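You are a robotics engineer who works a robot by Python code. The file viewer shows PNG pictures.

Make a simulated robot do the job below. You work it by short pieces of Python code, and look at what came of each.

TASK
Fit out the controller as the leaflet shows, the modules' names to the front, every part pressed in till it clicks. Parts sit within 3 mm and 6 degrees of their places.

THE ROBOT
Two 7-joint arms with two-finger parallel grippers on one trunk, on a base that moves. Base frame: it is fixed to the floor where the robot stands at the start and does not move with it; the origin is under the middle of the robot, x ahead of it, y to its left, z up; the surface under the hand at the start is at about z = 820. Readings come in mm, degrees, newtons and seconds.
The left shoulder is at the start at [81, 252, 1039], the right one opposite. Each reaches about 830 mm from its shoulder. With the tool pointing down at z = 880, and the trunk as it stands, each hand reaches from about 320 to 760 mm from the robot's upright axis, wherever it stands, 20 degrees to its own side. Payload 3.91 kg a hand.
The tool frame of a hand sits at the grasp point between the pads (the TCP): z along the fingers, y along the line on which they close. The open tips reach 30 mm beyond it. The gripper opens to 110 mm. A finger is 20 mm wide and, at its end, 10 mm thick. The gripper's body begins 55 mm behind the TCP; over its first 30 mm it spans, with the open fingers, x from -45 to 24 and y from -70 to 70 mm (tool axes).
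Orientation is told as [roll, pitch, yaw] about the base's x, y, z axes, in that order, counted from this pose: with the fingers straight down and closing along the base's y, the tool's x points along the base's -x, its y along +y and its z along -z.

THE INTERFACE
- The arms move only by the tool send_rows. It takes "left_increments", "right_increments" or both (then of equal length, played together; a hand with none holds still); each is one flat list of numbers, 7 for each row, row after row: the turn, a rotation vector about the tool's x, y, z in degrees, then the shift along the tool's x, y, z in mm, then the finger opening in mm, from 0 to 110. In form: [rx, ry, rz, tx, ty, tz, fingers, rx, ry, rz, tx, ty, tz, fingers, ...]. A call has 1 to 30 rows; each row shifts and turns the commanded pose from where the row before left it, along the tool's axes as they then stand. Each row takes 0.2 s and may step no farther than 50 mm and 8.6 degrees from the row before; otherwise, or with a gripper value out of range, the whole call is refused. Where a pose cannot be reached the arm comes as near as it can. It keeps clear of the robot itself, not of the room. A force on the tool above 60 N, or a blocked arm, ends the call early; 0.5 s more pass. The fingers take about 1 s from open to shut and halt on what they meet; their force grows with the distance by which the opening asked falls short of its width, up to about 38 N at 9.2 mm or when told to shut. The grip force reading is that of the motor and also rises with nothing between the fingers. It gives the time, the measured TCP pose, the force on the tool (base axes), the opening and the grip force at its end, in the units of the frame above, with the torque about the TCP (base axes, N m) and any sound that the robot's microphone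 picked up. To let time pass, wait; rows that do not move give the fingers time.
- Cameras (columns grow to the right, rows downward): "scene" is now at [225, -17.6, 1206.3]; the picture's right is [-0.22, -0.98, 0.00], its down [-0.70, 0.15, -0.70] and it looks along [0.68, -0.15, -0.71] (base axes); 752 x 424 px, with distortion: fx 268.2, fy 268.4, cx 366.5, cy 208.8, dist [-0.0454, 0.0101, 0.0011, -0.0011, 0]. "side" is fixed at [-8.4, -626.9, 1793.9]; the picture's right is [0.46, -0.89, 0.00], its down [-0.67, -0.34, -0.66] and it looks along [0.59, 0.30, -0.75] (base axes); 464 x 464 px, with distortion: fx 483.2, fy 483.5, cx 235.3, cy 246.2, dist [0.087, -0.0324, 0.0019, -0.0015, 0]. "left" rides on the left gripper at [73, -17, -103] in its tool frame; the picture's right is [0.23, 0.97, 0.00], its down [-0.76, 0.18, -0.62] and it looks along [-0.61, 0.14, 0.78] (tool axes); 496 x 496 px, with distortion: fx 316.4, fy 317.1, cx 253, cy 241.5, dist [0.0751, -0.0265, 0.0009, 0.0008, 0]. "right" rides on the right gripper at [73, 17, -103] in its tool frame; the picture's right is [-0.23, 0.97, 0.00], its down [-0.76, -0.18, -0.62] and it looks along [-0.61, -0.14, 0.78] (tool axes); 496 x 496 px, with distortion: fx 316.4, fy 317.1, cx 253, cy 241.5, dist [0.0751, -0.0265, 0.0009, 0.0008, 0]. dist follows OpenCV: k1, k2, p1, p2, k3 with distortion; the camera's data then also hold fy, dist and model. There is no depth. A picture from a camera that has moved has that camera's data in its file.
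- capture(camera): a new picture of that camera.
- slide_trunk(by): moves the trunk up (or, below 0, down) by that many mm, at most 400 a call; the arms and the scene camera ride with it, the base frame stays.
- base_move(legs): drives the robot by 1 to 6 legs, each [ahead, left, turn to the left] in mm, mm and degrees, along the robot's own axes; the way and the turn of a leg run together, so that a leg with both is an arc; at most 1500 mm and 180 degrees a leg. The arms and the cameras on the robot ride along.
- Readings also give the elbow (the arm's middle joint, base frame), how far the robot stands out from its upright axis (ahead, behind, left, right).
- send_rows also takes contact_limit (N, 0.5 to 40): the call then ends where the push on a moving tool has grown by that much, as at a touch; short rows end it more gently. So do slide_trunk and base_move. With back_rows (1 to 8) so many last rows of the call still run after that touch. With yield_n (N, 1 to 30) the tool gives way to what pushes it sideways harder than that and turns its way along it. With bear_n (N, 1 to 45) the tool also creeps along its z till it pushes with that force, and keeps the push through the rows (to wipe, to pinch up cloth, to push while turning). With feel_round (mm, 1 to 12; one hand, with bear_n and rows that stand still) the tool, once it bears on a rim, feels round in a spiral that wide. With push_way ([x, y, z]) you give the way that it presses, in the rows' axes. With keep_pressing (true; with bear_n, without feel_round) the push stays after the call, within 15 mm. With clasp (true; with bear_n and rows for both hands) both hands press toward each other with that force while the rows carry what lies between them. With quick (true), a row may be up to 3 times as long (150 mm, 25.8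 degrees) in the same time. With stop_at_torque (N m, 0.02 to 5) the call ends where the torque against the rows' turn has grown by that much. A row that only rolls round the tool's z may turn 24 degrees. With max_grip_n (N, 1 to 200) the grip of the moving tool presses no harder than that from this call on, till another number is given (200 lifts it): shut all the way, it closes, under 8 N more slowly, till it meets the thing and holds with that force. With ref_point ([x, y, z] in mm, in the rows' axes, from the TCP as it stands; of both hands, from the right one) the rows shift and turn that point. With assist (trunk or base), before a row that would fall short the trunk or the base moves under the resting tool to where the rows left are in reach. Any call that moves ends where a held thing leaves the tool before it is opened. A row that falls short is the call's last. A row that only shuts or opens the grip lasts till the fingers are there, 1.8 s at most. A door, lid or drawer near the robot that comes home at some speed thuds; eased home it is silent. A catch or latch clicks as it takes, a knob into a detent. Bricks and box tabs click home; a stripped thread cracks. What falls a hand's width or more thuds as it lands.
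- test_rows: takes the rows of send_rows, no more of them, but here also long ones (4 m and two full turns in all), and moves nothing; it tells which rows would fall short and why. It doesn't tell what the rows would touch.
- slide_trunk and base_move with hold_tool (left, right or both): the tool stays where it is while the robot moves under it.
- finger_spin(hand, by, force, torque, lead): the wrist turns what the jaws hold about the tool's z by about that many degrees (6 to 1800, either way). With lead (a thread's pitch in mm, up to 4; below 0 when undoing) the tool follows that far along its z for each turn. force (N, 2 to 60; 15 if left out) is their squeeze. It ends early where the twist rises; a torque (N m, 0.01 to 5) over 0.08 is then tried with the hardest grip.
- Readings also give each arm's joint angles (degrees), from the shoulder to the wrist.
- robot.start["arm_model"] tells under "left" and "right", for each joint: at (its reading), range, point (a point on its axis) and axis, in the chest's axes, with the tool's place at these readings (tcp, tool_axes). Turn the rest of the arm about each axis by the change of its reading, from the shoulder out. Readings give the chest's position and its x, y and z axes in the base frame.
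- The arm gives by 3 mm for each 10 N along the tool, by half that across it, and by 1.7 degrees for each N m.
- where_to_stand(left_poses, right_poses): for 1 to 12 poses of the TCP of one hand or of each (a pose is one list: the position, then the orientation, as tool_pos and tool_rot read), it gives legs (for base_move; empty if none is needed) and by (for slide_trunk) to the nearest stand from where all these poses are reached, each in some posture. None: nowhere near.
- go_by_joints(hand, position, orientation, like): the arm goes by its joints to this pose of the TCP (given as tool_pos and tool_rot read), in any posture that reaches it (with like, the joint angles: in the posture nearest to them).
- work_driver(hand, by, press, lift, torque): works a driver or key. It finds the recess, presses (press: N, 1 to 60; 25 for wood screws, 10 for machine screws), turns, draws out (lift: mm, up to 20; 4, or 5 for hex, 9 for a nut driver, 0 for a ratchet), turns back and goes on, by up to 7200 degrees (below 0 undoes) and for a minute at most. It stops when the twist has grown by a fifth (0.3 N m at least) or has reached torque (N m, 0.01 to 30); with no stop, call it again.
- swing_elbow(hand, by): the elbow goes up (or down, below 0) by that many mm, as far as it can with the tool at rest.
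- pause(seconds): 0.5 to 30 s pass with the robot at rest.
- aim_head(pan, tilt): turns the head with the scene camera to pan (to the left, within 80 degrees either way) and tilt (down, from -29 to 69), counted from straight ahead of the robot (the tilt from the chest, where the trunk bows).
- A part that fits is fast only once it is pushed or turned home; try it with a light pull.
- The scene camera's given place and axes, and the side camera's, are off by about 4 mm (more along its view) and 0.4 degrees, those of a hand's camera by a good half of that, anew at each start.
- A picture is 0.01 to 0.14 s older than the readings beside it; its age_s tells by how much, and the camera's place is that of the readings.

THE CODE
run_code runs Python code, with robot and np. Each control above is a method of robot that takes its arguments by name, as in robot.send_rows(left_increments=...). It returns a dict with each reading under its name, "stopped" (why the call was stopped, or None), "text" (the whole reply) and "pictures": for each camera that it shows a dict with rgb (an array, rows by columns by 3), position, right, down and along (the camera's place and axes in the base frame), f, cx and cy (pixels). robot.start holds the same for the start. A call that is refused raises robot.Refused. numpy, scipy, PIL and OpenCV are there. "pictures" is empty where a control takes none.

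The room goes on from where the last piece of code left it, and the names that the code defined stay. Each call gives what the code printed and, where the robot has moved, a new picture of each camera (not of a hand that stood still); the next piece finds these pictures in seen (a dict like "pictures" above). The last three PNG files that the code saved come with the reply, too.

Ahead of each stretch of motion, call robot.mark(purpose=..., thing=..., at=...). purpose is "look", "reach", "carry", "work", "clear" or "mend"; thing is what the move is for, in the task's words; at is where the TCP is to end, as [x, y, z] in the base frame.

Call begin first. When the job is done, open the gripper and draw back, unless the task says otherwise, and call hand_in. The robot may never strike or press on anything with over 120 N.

Request:
begin()

```text
The code runs in /workdir/runs/start0.
clock: 0.0
left_tool_pos: [432.8, -3.7, 1111.5]
left_tool_rot: [0.0, 0.0, 0.0]
left_wrist_force: [0.1, 0.3, -0.7]
left_wrist_torque: [0.02, 0.01, -0.01]
left_finger_gap: 110.1
left_grip_force: 0.1
left_joint angles: [143.3, 7.4, -67.2, 86.3, -70.1, 115.2, -92.5]
left_elbow: [392.1, 269.8, 1162.0]
right_tool_pos: [362.7, -395.6, 1084.8]
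right_tool_rot: [0.0, -0.1, 0.1]
right_wrist_force: [-0.1, 0.9, -0.2]
right_wrist_torque: [0.01, 0.02, 0.02]
right_finger_gap: 110.0
right_grip_force: 0.0
right_joint angles: [36.6, 117.6, 23.7, 115.1, 126.7, -99.7, 33.5]
right_elbow: [101.2, -539.6, 1204.6]
trunk travel left (down, up): [-300.0, 214.0]
robot x, y, heading: [-1.8, -0.4, 0.0]
stands out: [485.0, 316.0, 337.0, 621.0]
chest position: [64.0, -0.7, 1050.0]
chest axes: [[0.8328, 0.0, -0.5536], [0.0, 1.0, 0.0], [0.5536, 0.0, 0.8328]]
head pan, tilt: [-12.5, 45.5]
at 0 s; pictures: scene, right, left, side
```

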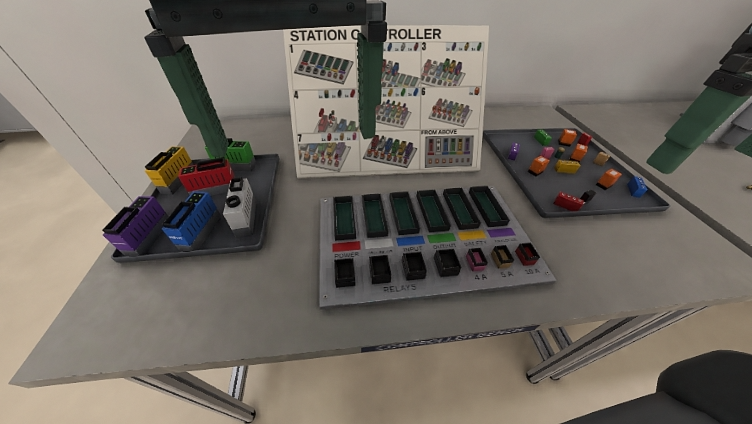

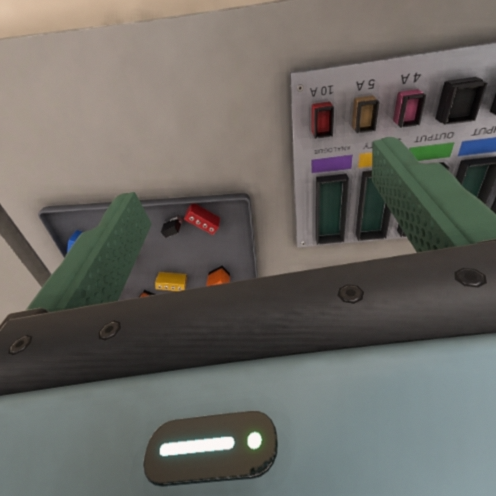

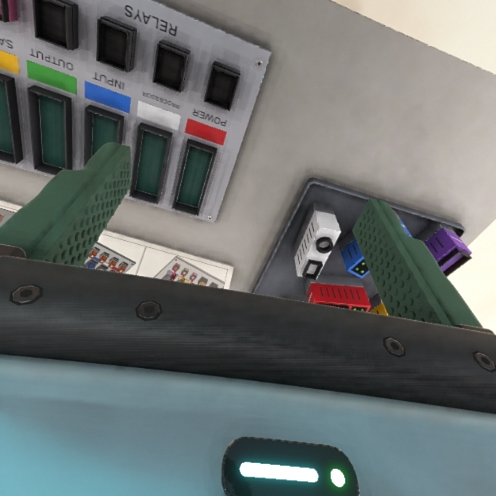

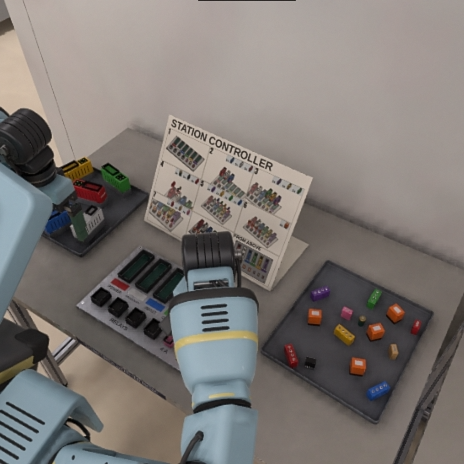

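```python
from PIL import Image
import cv2, os
print(os.getcwd())
print(robot.start.keys())
P=robot.start['pictures']
for k,v in P.items():
    print(k,{a:(b if a!='rgb' else b.shape) for a,b in v.items()})
def crop(img,box,s,name):
    x0,y0,x1,y1=box
    im=Image.fromarray(img[y0:y1,x0:x1]).resize((int((x1-x0)*s),int((y1-y0)*s)),Image.LANCZOS)
    im.save(name)
crop(P['scene']['rgb'],(275,15,500,185),6,'a.png')
crop(P['side']['rgb'],(135,105,325,300),6,'b.png')
crop(P['scene']['rgb'],(90,120,300,280),6,'c.png')
print(robot.start['arm_model'])
```

```text
/workdir/runs/start0
dict_keys(['stopped', 'text', 'clock', 'left_tool_pos', 'left_tool_rot', 'left_wrist_force', 'left_wrist_torque', 'left_finger_gap', 'left_grip_force', 'left_joint angles', 'left_elbow', 'right_tool_pos', 'right_tool_rot', 'right_wrist_force', 'right_wrist_torque', 'right_finger_gap', 'right_grip_force', 'right_joint angles', 'right_elbow', 'trunk travel left (down, up)', 'robot x, y, heading', 'stands out', 'chest position', 'chest axes', 'head pan, tilt', 'pictures', 'arm_model'])
scene {'position': array([ 225. ,  -17.6, 1206.3]), 'right': array([-0.2161, -0.9764,  0.    ]), 'down': array([-0.6967,  0.1542, -0.7006]), 'along': array([ 0.684 , -0.1514, -0.7136]), 'f': 268.2, 'cx': 366.5, 'cy': 208.8, 'fy': 268.4, 'dist': array([-0.0454,  0.0101,  0.0011, -0.0011,  0.    ]), 'model': 'radial', 'age_s': 0.036, 'rgb': (424, 752, 3)}
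right {'position': array([ 290. , -377.7, 1186.7]), 'right': array([0.2264, 0.974 , 0.0015]), 'down': array([ 0.7618, -0.178 ,  0.6229]), 'along': array([ 0.607 , -0.1398, -0.7823]), 'f': 316.4, 'cx': 253.0, 'cy': 241.5, 'fy': 317.1, 'dist': array([ 0.0751, -0.0265,  0.0009,  0.0008,  0.    ]), 'model': 'radial', 'age_s': 0.022, 'rgb': (496, 496, 3)}
left {'position': array([ 359. ,  -21.4, 1214.1]), 'right': array([-0.2291,  0.9734,  0.002 ]), 'down': array([0.7619, 0.1781, 0.6227]), 'along': array([ 0.6058,  0.1442, -0.7825]), 'f': 316.4, 'cx': 253.0, 'cy': 241.5, 'fy': 317.1, 'dist': array([ 0.0751, -0.0265,  0.0009,  0.0008,  0.    ]), 'model': 'radial', 'age_s': 0.029, 'rgb': (496, 496, 3)}
side {'position': array([  -8.4, -626.9, 1793.9]), 'right': array([ 0.458, -0.889,  0.   ]), 'down': array([-0.6659, -0.3431, -0.6625]), 'along': array([ 0.5889,  0.3034, -0.7491]), 'f': 483.2, 'cx': 235.3, 'cy': 246.2, 'fy': 483.5, 'dist': array([ 0.087 , -0.0324,  0.0019, -0.0015,  0.    ]), 'model': 'radial', 'age_s': 0.045, 'rgb': (464, 464, 3)}
{'left': {'at': [143.29, 7.44, -67.24, 86.29, -70.14, 115.16, -92.55], 'range': [[-66.0, 170.0], [-23.0, 147.0], [-147.0, 147.0], [2.0, 144.0], [-164.0, 164.0], [-115.0, 115.0], [-172.0, 172.0]], 'point': [[20.0, 182.0, 0.0], [20.0, 252.0, 0.0], [79.2, 264.9, 79.4], [210.1, 267.7, 274.4], [208.7, 184.5, 334.7], [166.9, -4.4, 413.6], [197.3, -4.4, 367.8]], 'axis': [[0.0, -1.0, 0.0], [-0.8017, 0.0, 0.5978], [-0.5927, -0.1295, -0.7949], [0.7692, -0.3836, -0.511], [0.1999, 0.9041, -0.3778], [0.8321, 0.0469, 0.5526], [-0.5532, 0.0001, 0.8331]], 'slides': [False, False, False, False, False, False, False], 'tcp': [272.0, -4.4, 255.3], 'tool_axes': [[-0.8331, -0.0025, -0.5532], [-0.002, 1.0, -0.0015], [0.5532, -0.0001, -0.8331]]}, 'right': {'at':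 [36.57, 117.63, 23.65, 115.06, 126.74, -99.65, 33.46], 'range': [[-66.0, 170.0], [-23.0, 147.0], [-147.0, 147.0], [2.0, 144.0], [-164.0, 164.0], [-115.0, 115.0], [-172.0, 172.0]], 'point': [[20.0, -182.0, 0.0], [20.0, -252.0, 0.0], [-7.6, -340.5, 37.2], [-56.2, -541.3, 148.9], [1.1, -509.5, 228.1], [124.7, -395.9, 352.4], [155.1, -395.9, 306.7]], 'axis': [[0.0, -1.0, 0.0], [-0.8031, 0.0, -0.5958], [-0.2763, -0.8859, 0.3725], [-0.8057, 0.4249, 0.4127], [0.5916, 0.5438, 0.5952], [0.4592, -0.8341, 0.3056], [0.5541, 0.0, -0.8325]], 'slides': [False, False, False, False, False, False, False], 'tcp': [229.9, -395.9, 194.3], 'tool_axes': [[-0.8325, -0.0003, -0.5541], [-0.0003, 1.0, -0.0002], [0.5541, 0.0, -0.8325]]}}
at 0 s; pictures: a.png, b.png, c.png
```

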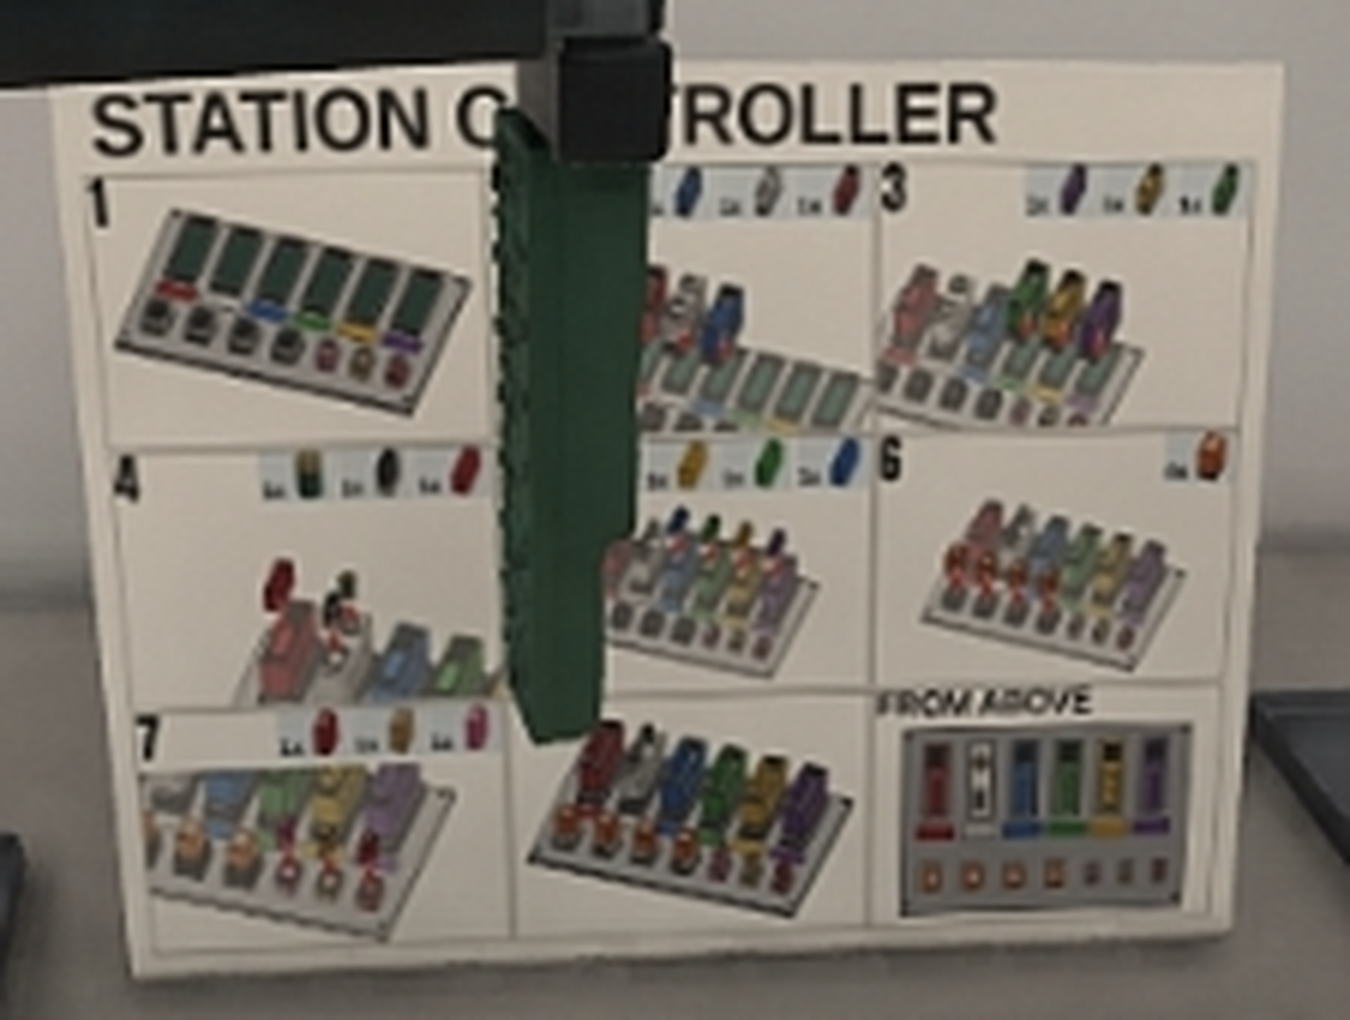

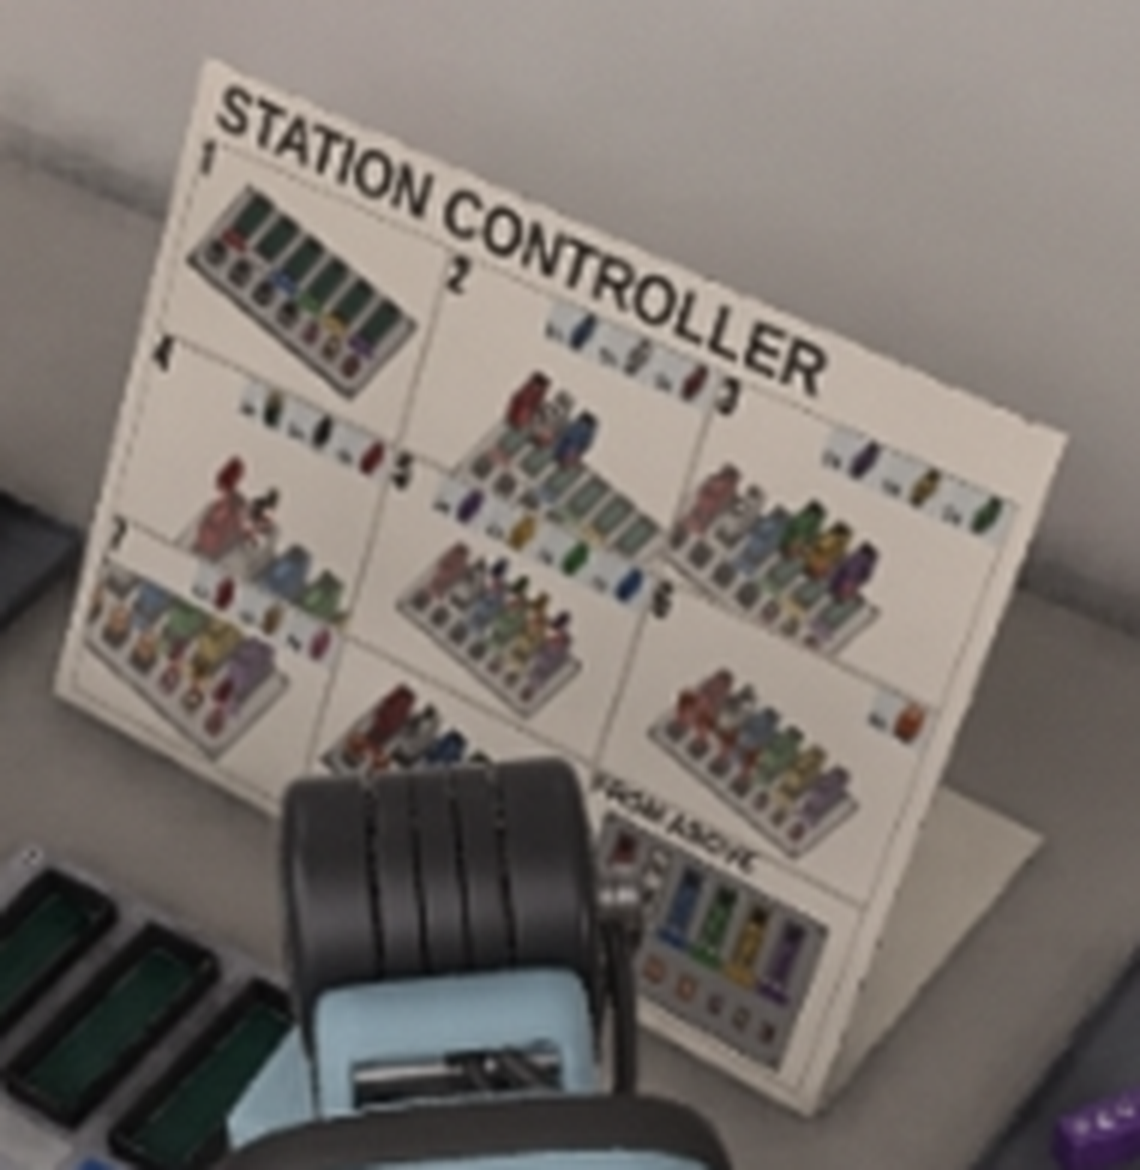

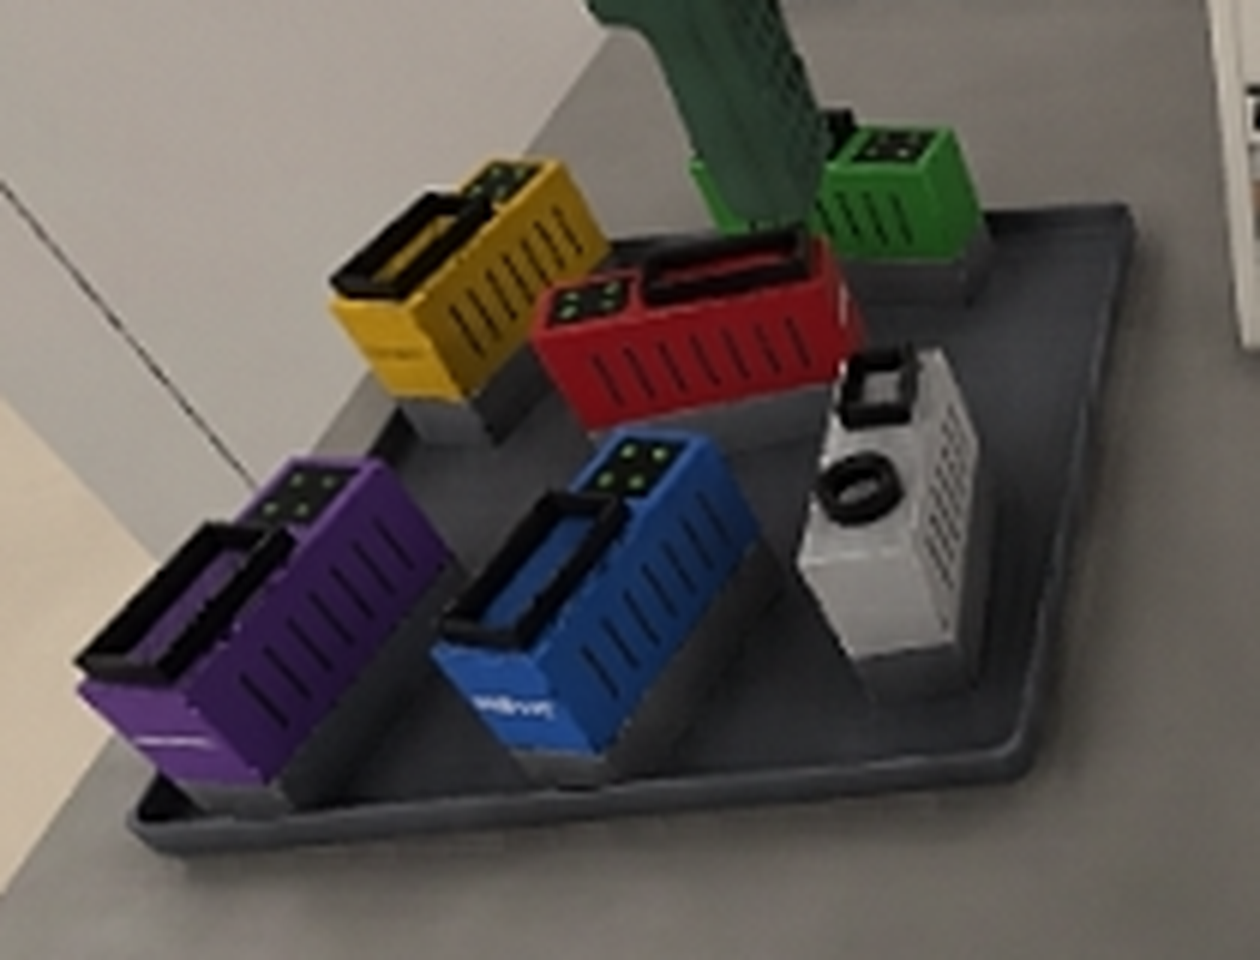

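```python
crop(P['scene']['rgb'],(475,115,685,230),7,'a.png')
crop(P['side']['rgb'],(255,250,445,430),7,'b.png')
crop(P['scene']['rgb'],(310,175,565,315),6,'c.png')
```

```text
at 0 s; pictures: a.png, b.png, c.png
```

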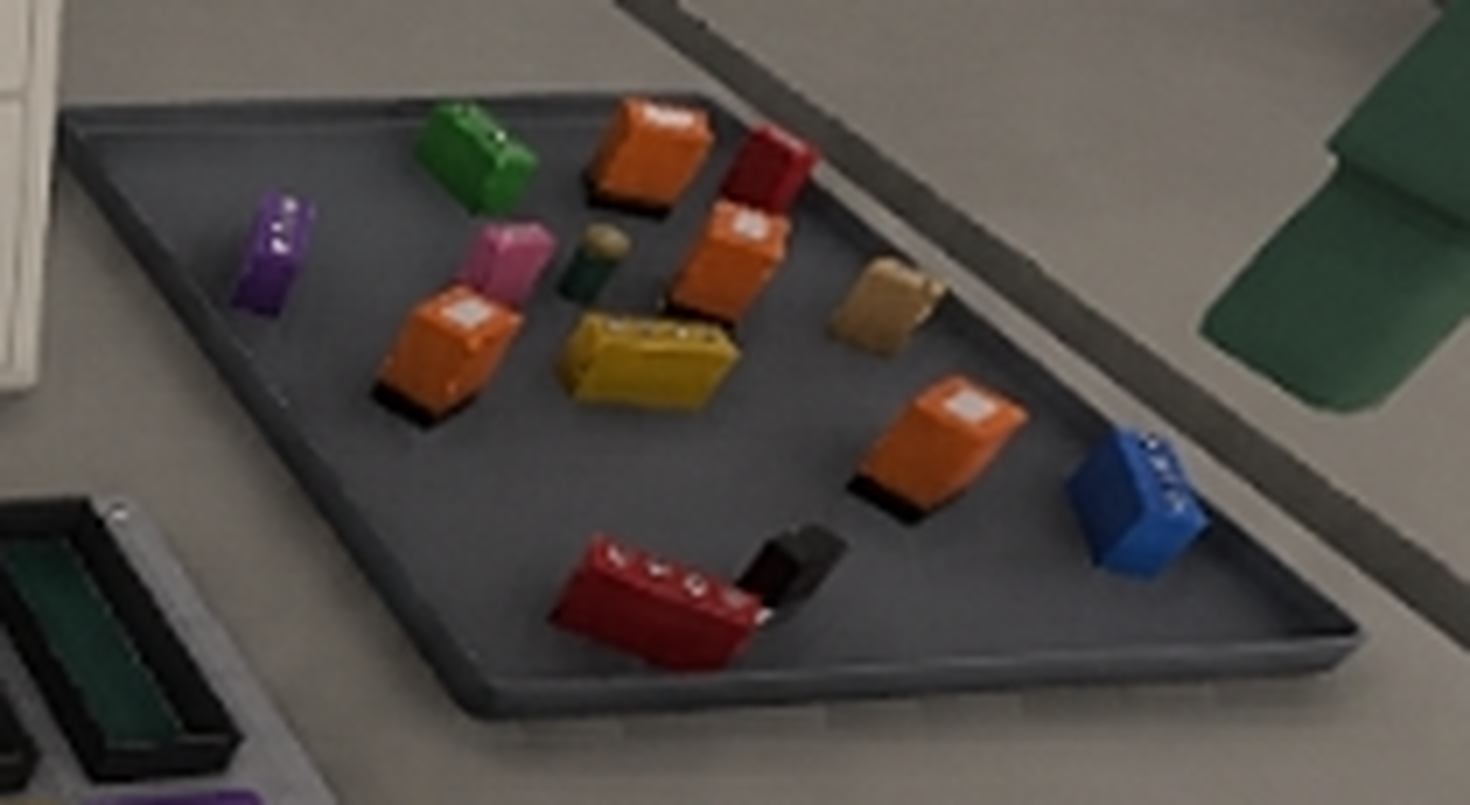

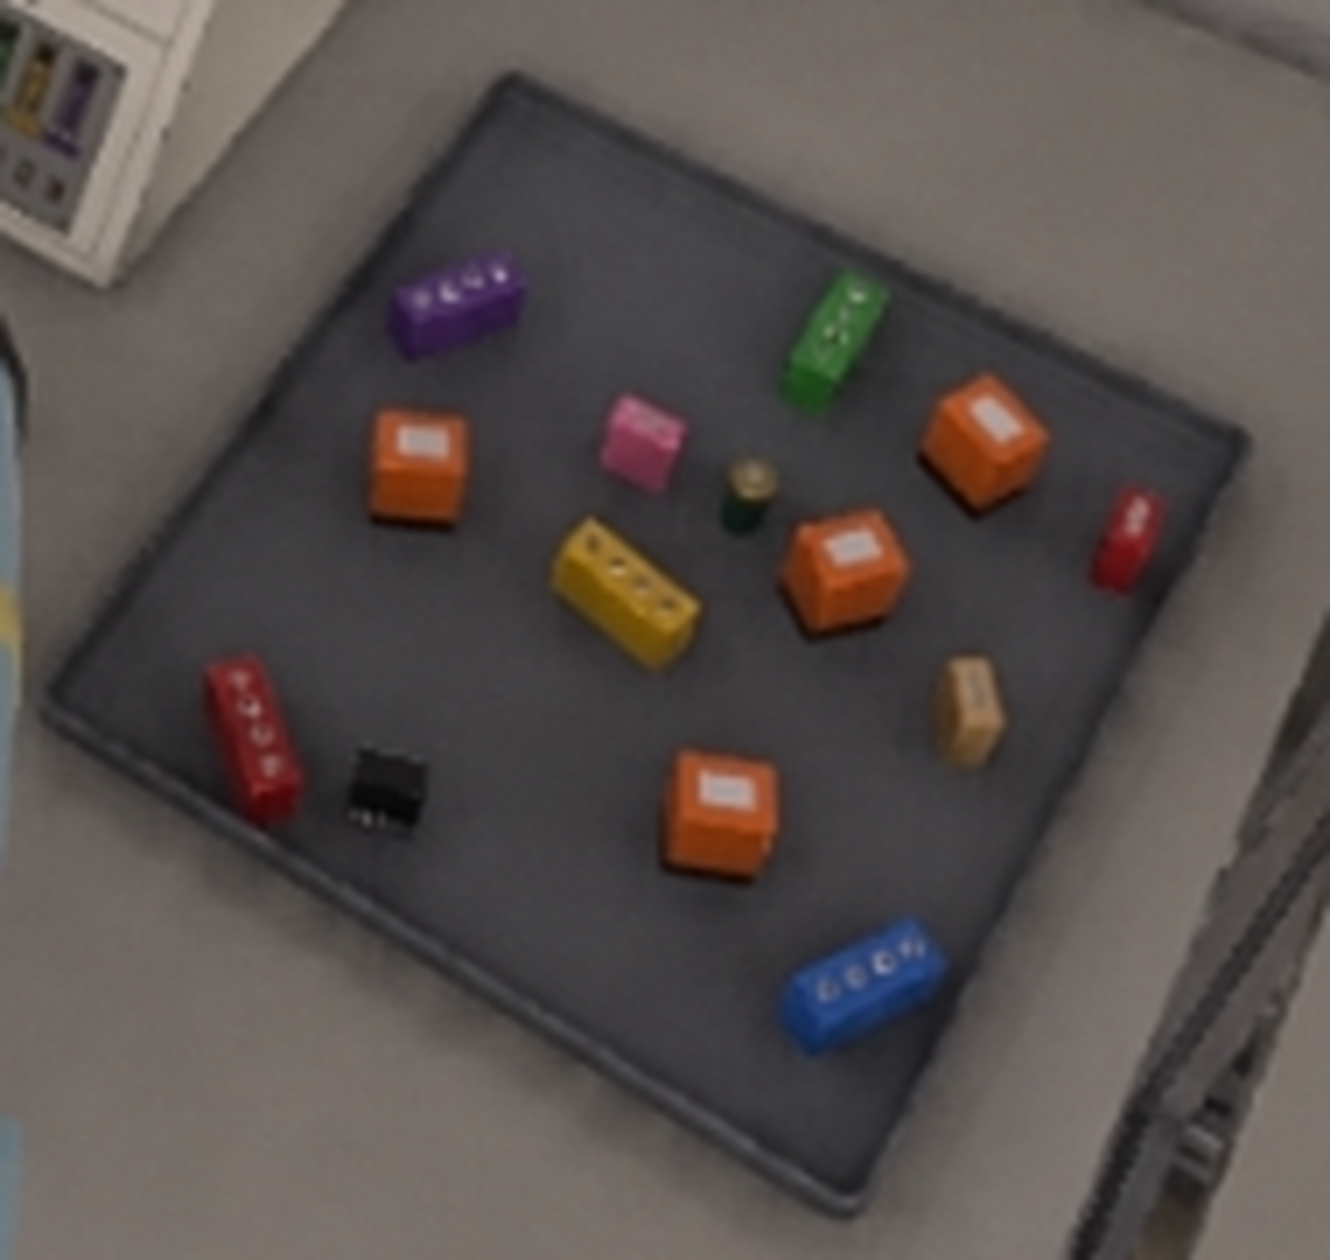

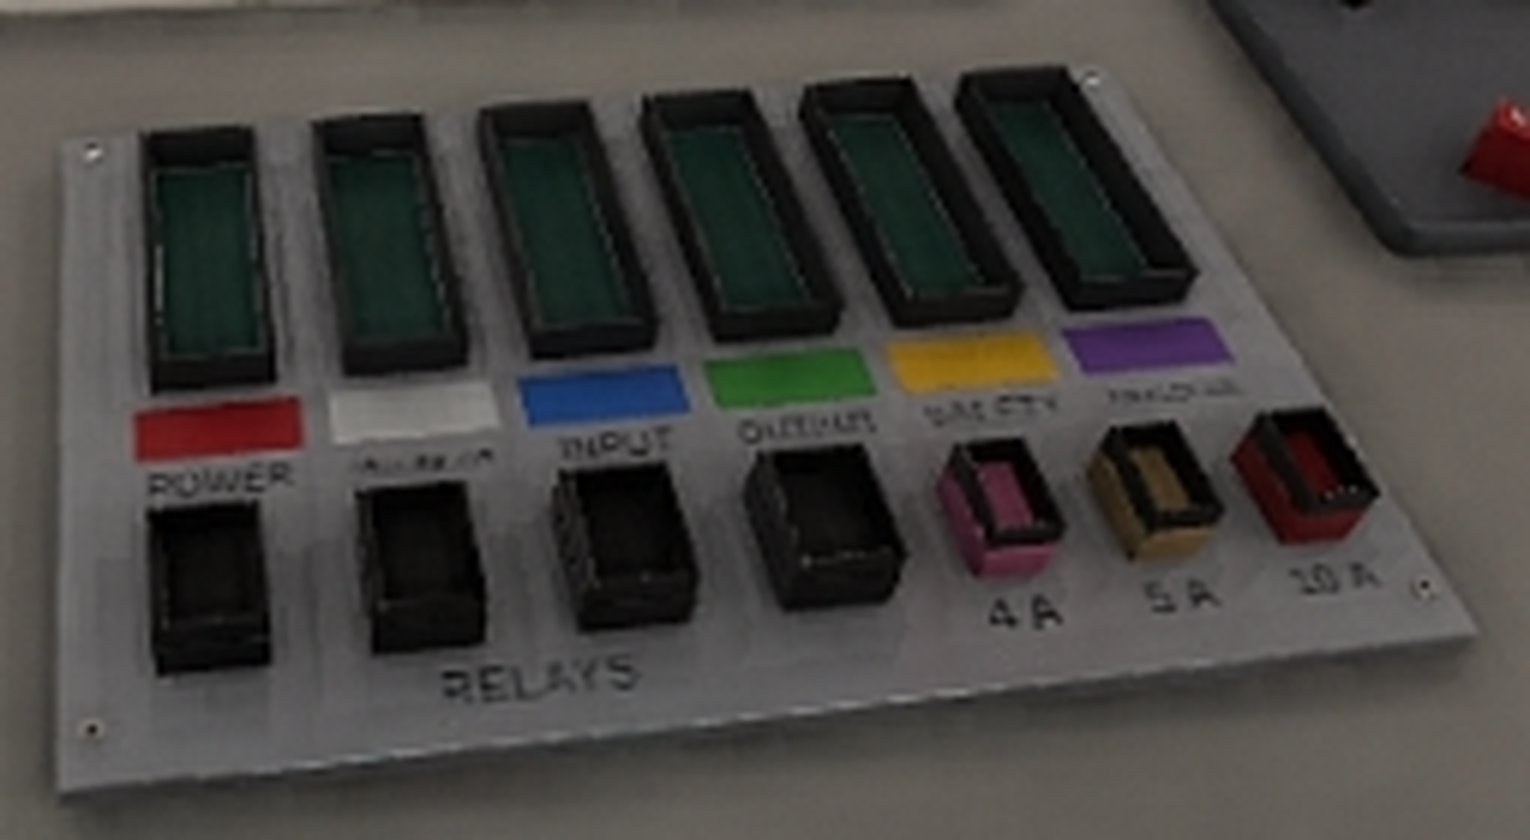

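```python
from scipy.spatial.transform import Rotation as Rot
from scipy.optimize import least_squares
import time
def Kof(c): return np.array([[c['f'],0,c['cx']],[0,c['fy'],c['cy']],[0,0,1.]])
def Rof(c):
    M=np.array([c['right'],c['down'],c['along']],float)
    U,S,Vt=np.linalg.svd(M); return U@Vt
def proj(c,X):
    X=np.atleast_2d(np.array(X,float))
    Y=(X-c['position'])@Rof(c).T
    x=Y[:,0]/Y[:,2]; y=Y[:,1]/Y[:,2]
    k1,k2,p1,p2,k3=c['dist']; r2=x*x+y*y
    g=1+k1*r2+k2*r2*r2+k3*r2**3
    xd=x*g+2*p1*x*y+p2*(r2+2*x*x); yd=y*g+p1*(r2+2*y*y)+2*p2*x*y
    return np.stack([c['f']*xd+c['cx'],c['fy']*yd+c['cy']],1)
def ray(c,uv):
    uv=np.atleast_2d(np.array(uv,float))
    n=cv2.undistortPointsIter(uv.reshape(-1,1,2),Kof(c),np.array(c['dist'],float),None,None,(cv2.TERM_CRITERIA_COUNT|cv2.TERM_CRITERIA_EPS,50,1e-9)).reshape(-1,2)
    d=np.c_[n,np.ones(len(n))]@Rof(c)
    return d/np.linalg.norm(d,axis=1,keepdims=True)
def onz(c,uv,z):
    d=ray(c,uv); t=(z-c['position'][2])/d[:,2]
    return c['position']+d*t[:,None]
def tri(obs):
    A=np.zeros((3,3)); b=np.zeros(3)
    for c,uv in obs:
        d=ray(c,uv)[0]; M=np.eye(3)-np.outer(d,d); A+=M; b+=M@c['position']
    X=np.linalg.solve(A,b)
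    return X,[np.round(proj(c,X)[0]-uv,1) for c,uv in obs]
def avgcap(cam,n=6):
    L=[]
    for i in range(n):
        r=robot.capture(camera=cam); c=r['pictures'][cam]; L.append(c['rgb'].astype(float))
    c=dict(c); c['rgb']=np.clip(np.mean(L,0)+.5,0,255).astype(np.uint8); c['f32']=np.mean(L,0).astype(np.float32)
    c['std']=float(np.std(L,0).mean())
    return c
S0={}
for k in ['scene','side','left','right']:
    S0[k]=avgcap(k,6); print(k,S0[k]['std'],S0[k]['position'],S0[k]['along'])
r=robot.capture(camera='scene'); print(r['text']); print(r.keys())
def ortho(c,x0,x1,y0,y1,z,s):
    # picture up = +x, right = -y
    xs=np.arange(x1,x0,-1/s); ys=np.arange(y1,y0,-1/s)
    X,Y=np.meshgrid(xs,ys,indexing='ij')
    uv=proj(c,np.c_[X.ravel(),Y.ravel(),np.full(X.size,z)]).astype(np.float32).reshape(len(xs),len(ys),2)
    return cv2.remap(c['rgb'],uv[...,0],uv[...,1],cv2.INTER_CUBIC)
Image.fromarray(ortho(S0['scene'],250,900,-700,450,820,1.3)).save('a.png')
Image.fromarray(ortho(S0['side'],250,900,-700,450,820,1.3)).save('b.png')
```

```text
scene 0.6622451896621342 [ 225.   -17.6 1206.3] [ 0.684  -0.1514 -0.7136]
side 0.6853559405955763 [  -8.4 -626.9 1793.9] [ 0.5889  0.3034 -0.7491]
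left 6.22775761145134 [ 359.   -21.4 1214.1] [ 0.6058  0.1442 -0.7825]
right 2.7540179128465456 [ 290.  -377.7 1186.7] [ 0.607  -0.1398 -0.7823]
taken
dict_keys(['stopped', 'text', 'taken', 'pictures'])
at 0 s; pictures: a.png, b.png
```

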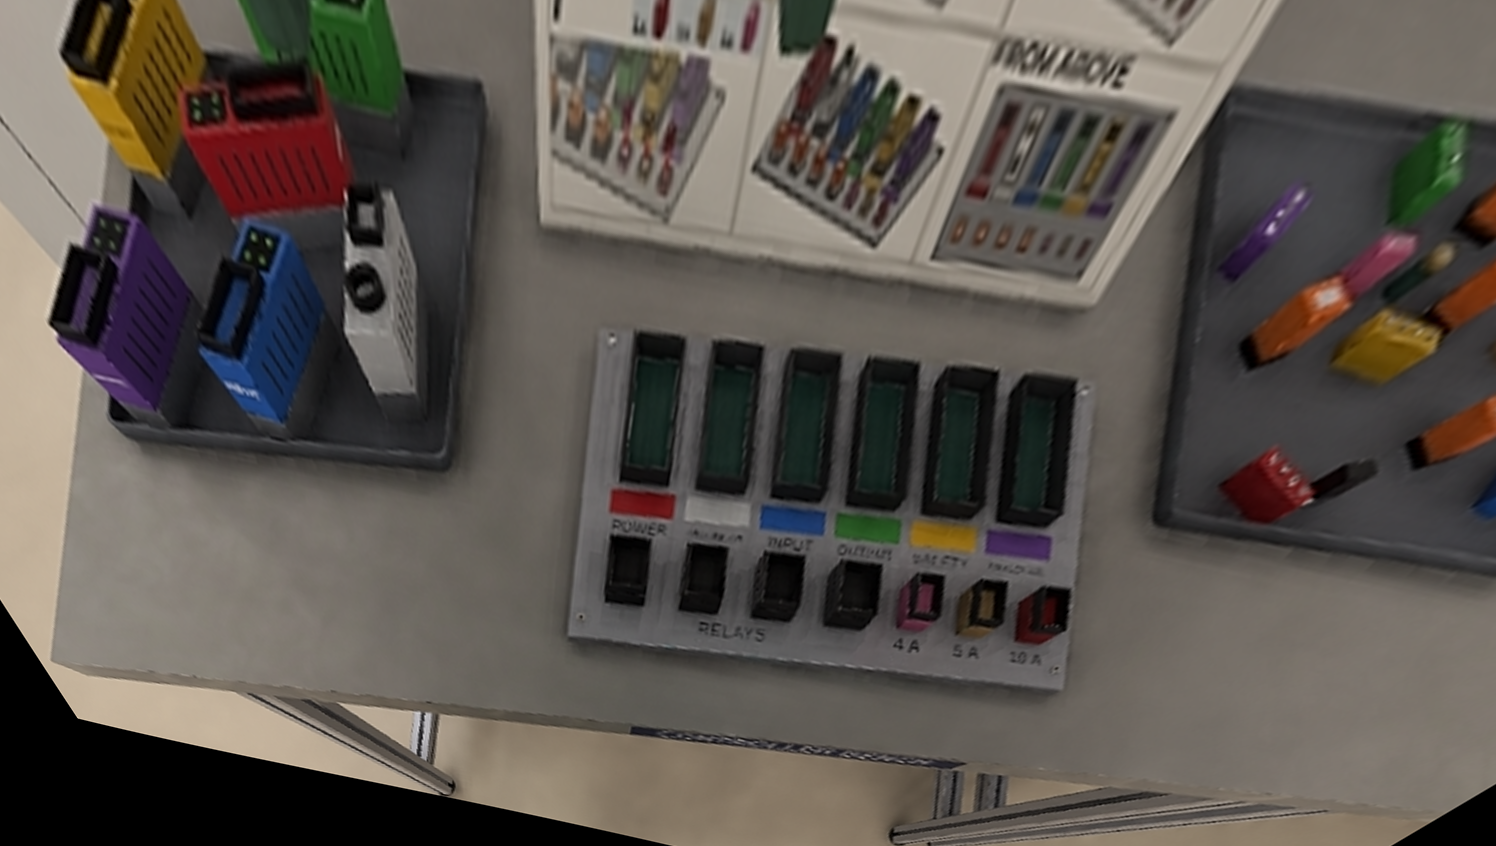

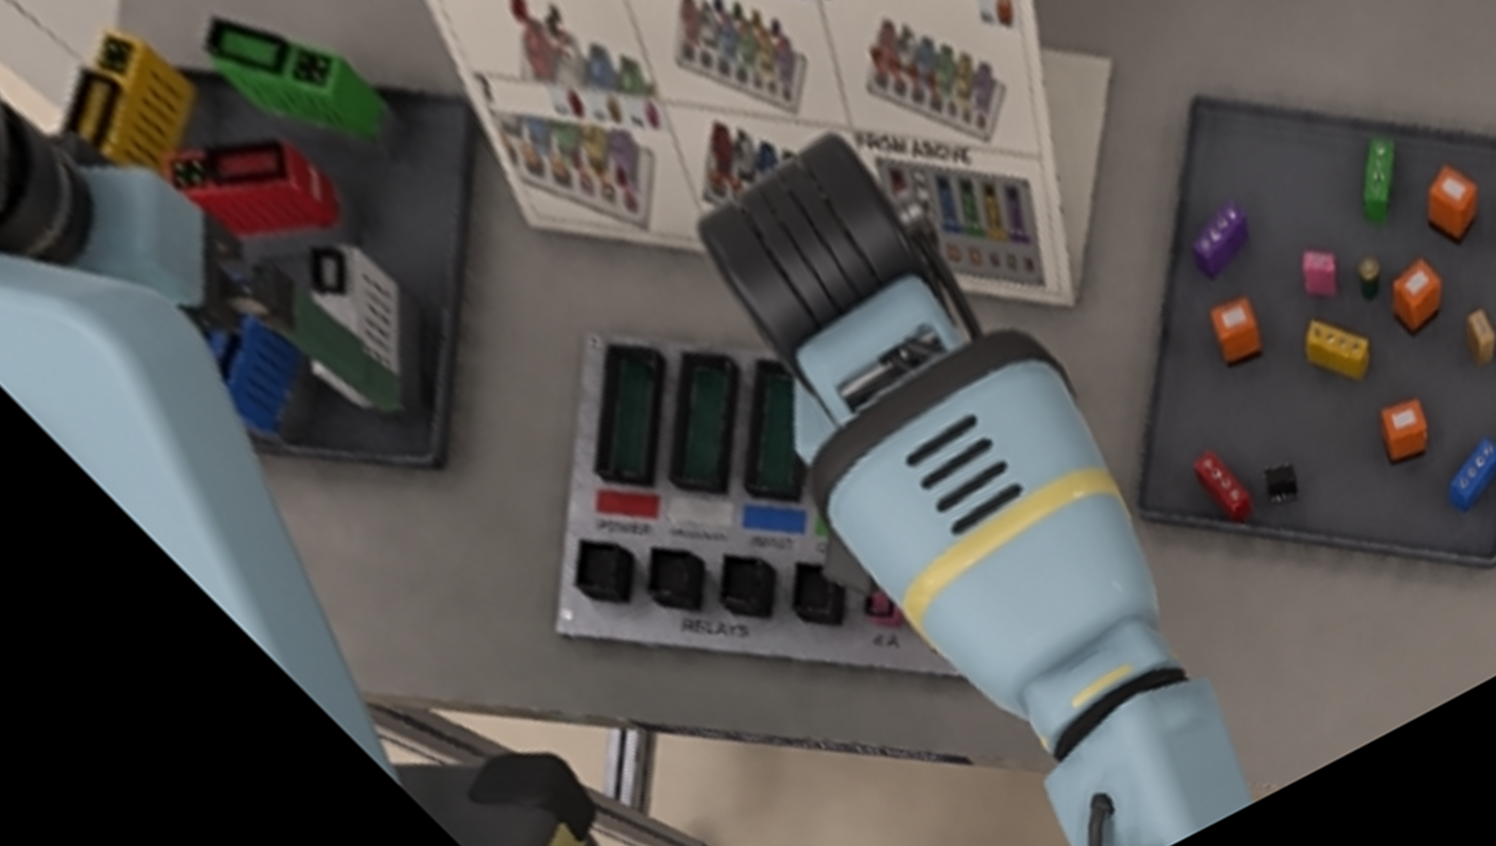

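```python
S0['left']=avgcap('left',16); S0['right']=avgcap('right',10)
def show(c,box=None,s=3,name='a.png',rot=False,pts=None,lines=None,grid=True,gam=1.0):
    img=c['rgb'] if isinstance(c,dict) else c
    if box is None: box=(0,0,img.shape[1],img.shape[0])
    x0,y0,x1,y1=[int(round(b)) for b in box]
    x0=max(x0,0);y0=max(y0,0);x1=min(x1,img.shape[1]);y1=min(y1,img.shape[0])
    src=(c['f32'] if isinstance(c,dict) and 'f32' in c else img.astype(np.float32))[y0:y1,x0:x1]
    im=cv2.resize(src,None,fx=s,fy=s,interpolation=cv2.INTER_CUBIC)
    im=(255*np.clip(im/255,0,1)**gam).astype(np.uint8).copy()
    def T(p): return ((np.array(p)-[x0,y0]+.5)*s-.5)
    if lines is not None:
        for L in lines:
            col=(0,255,255)
            if isinstance(L,tuple): L,col=L
            q=(T(L)*16).round().astype(np.int32)
            cv2.polylines(im,[q.reshape(-1,1,2)],False,col,1,cv2.LINE_AA,4)
    if pts is not None:
        for p in pts:
            q=T(p); cv2.drawMarker(im,(int(round(q[0])),int(round(q[1]))),(255,0,255),cv2.MARKER_CROSS,10,1)
    if rot: im=im[::-1,::-1].copy()
    if grid:
        st=10 if s>=5 else (20 if s>=2.5 else 50)
        H,W=im.shape[:2]
        for u in range((x0//st+1)*st,x1,st):
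            q=int(round(T([u,0])[0])); q=W-1-q if rot else q
            cv2.line(im,(q,0),(q,8),(255,255,0),1); cv2.putText(im,str(u),(q-12,20),0,.38,(255,255,0),1)
        for v in range((y0//st+1)*st,y1,st):
            q=int(round(T([0,v])[1])); q=H-1-q if rot else q
            cv2.line(im,(0,q),(8,q),(255,255,0),1); cv2.putText(im,str(v),(10,q+4),0,.38,(255,255,0),1)
    if name: Image.fromarray(im).save(name)
    return im
show(S0['left'],(0,0,290,240),5,'a.png',gam=.7)
show(S0['right'],(270,30,496,260),6,'b.png',gam=.7)
show(S0['left'],(250,160,496,330),6,'c.png',gam=.7);
```

```text
at 0 s; pictures: a.png, b.png, c.png
```

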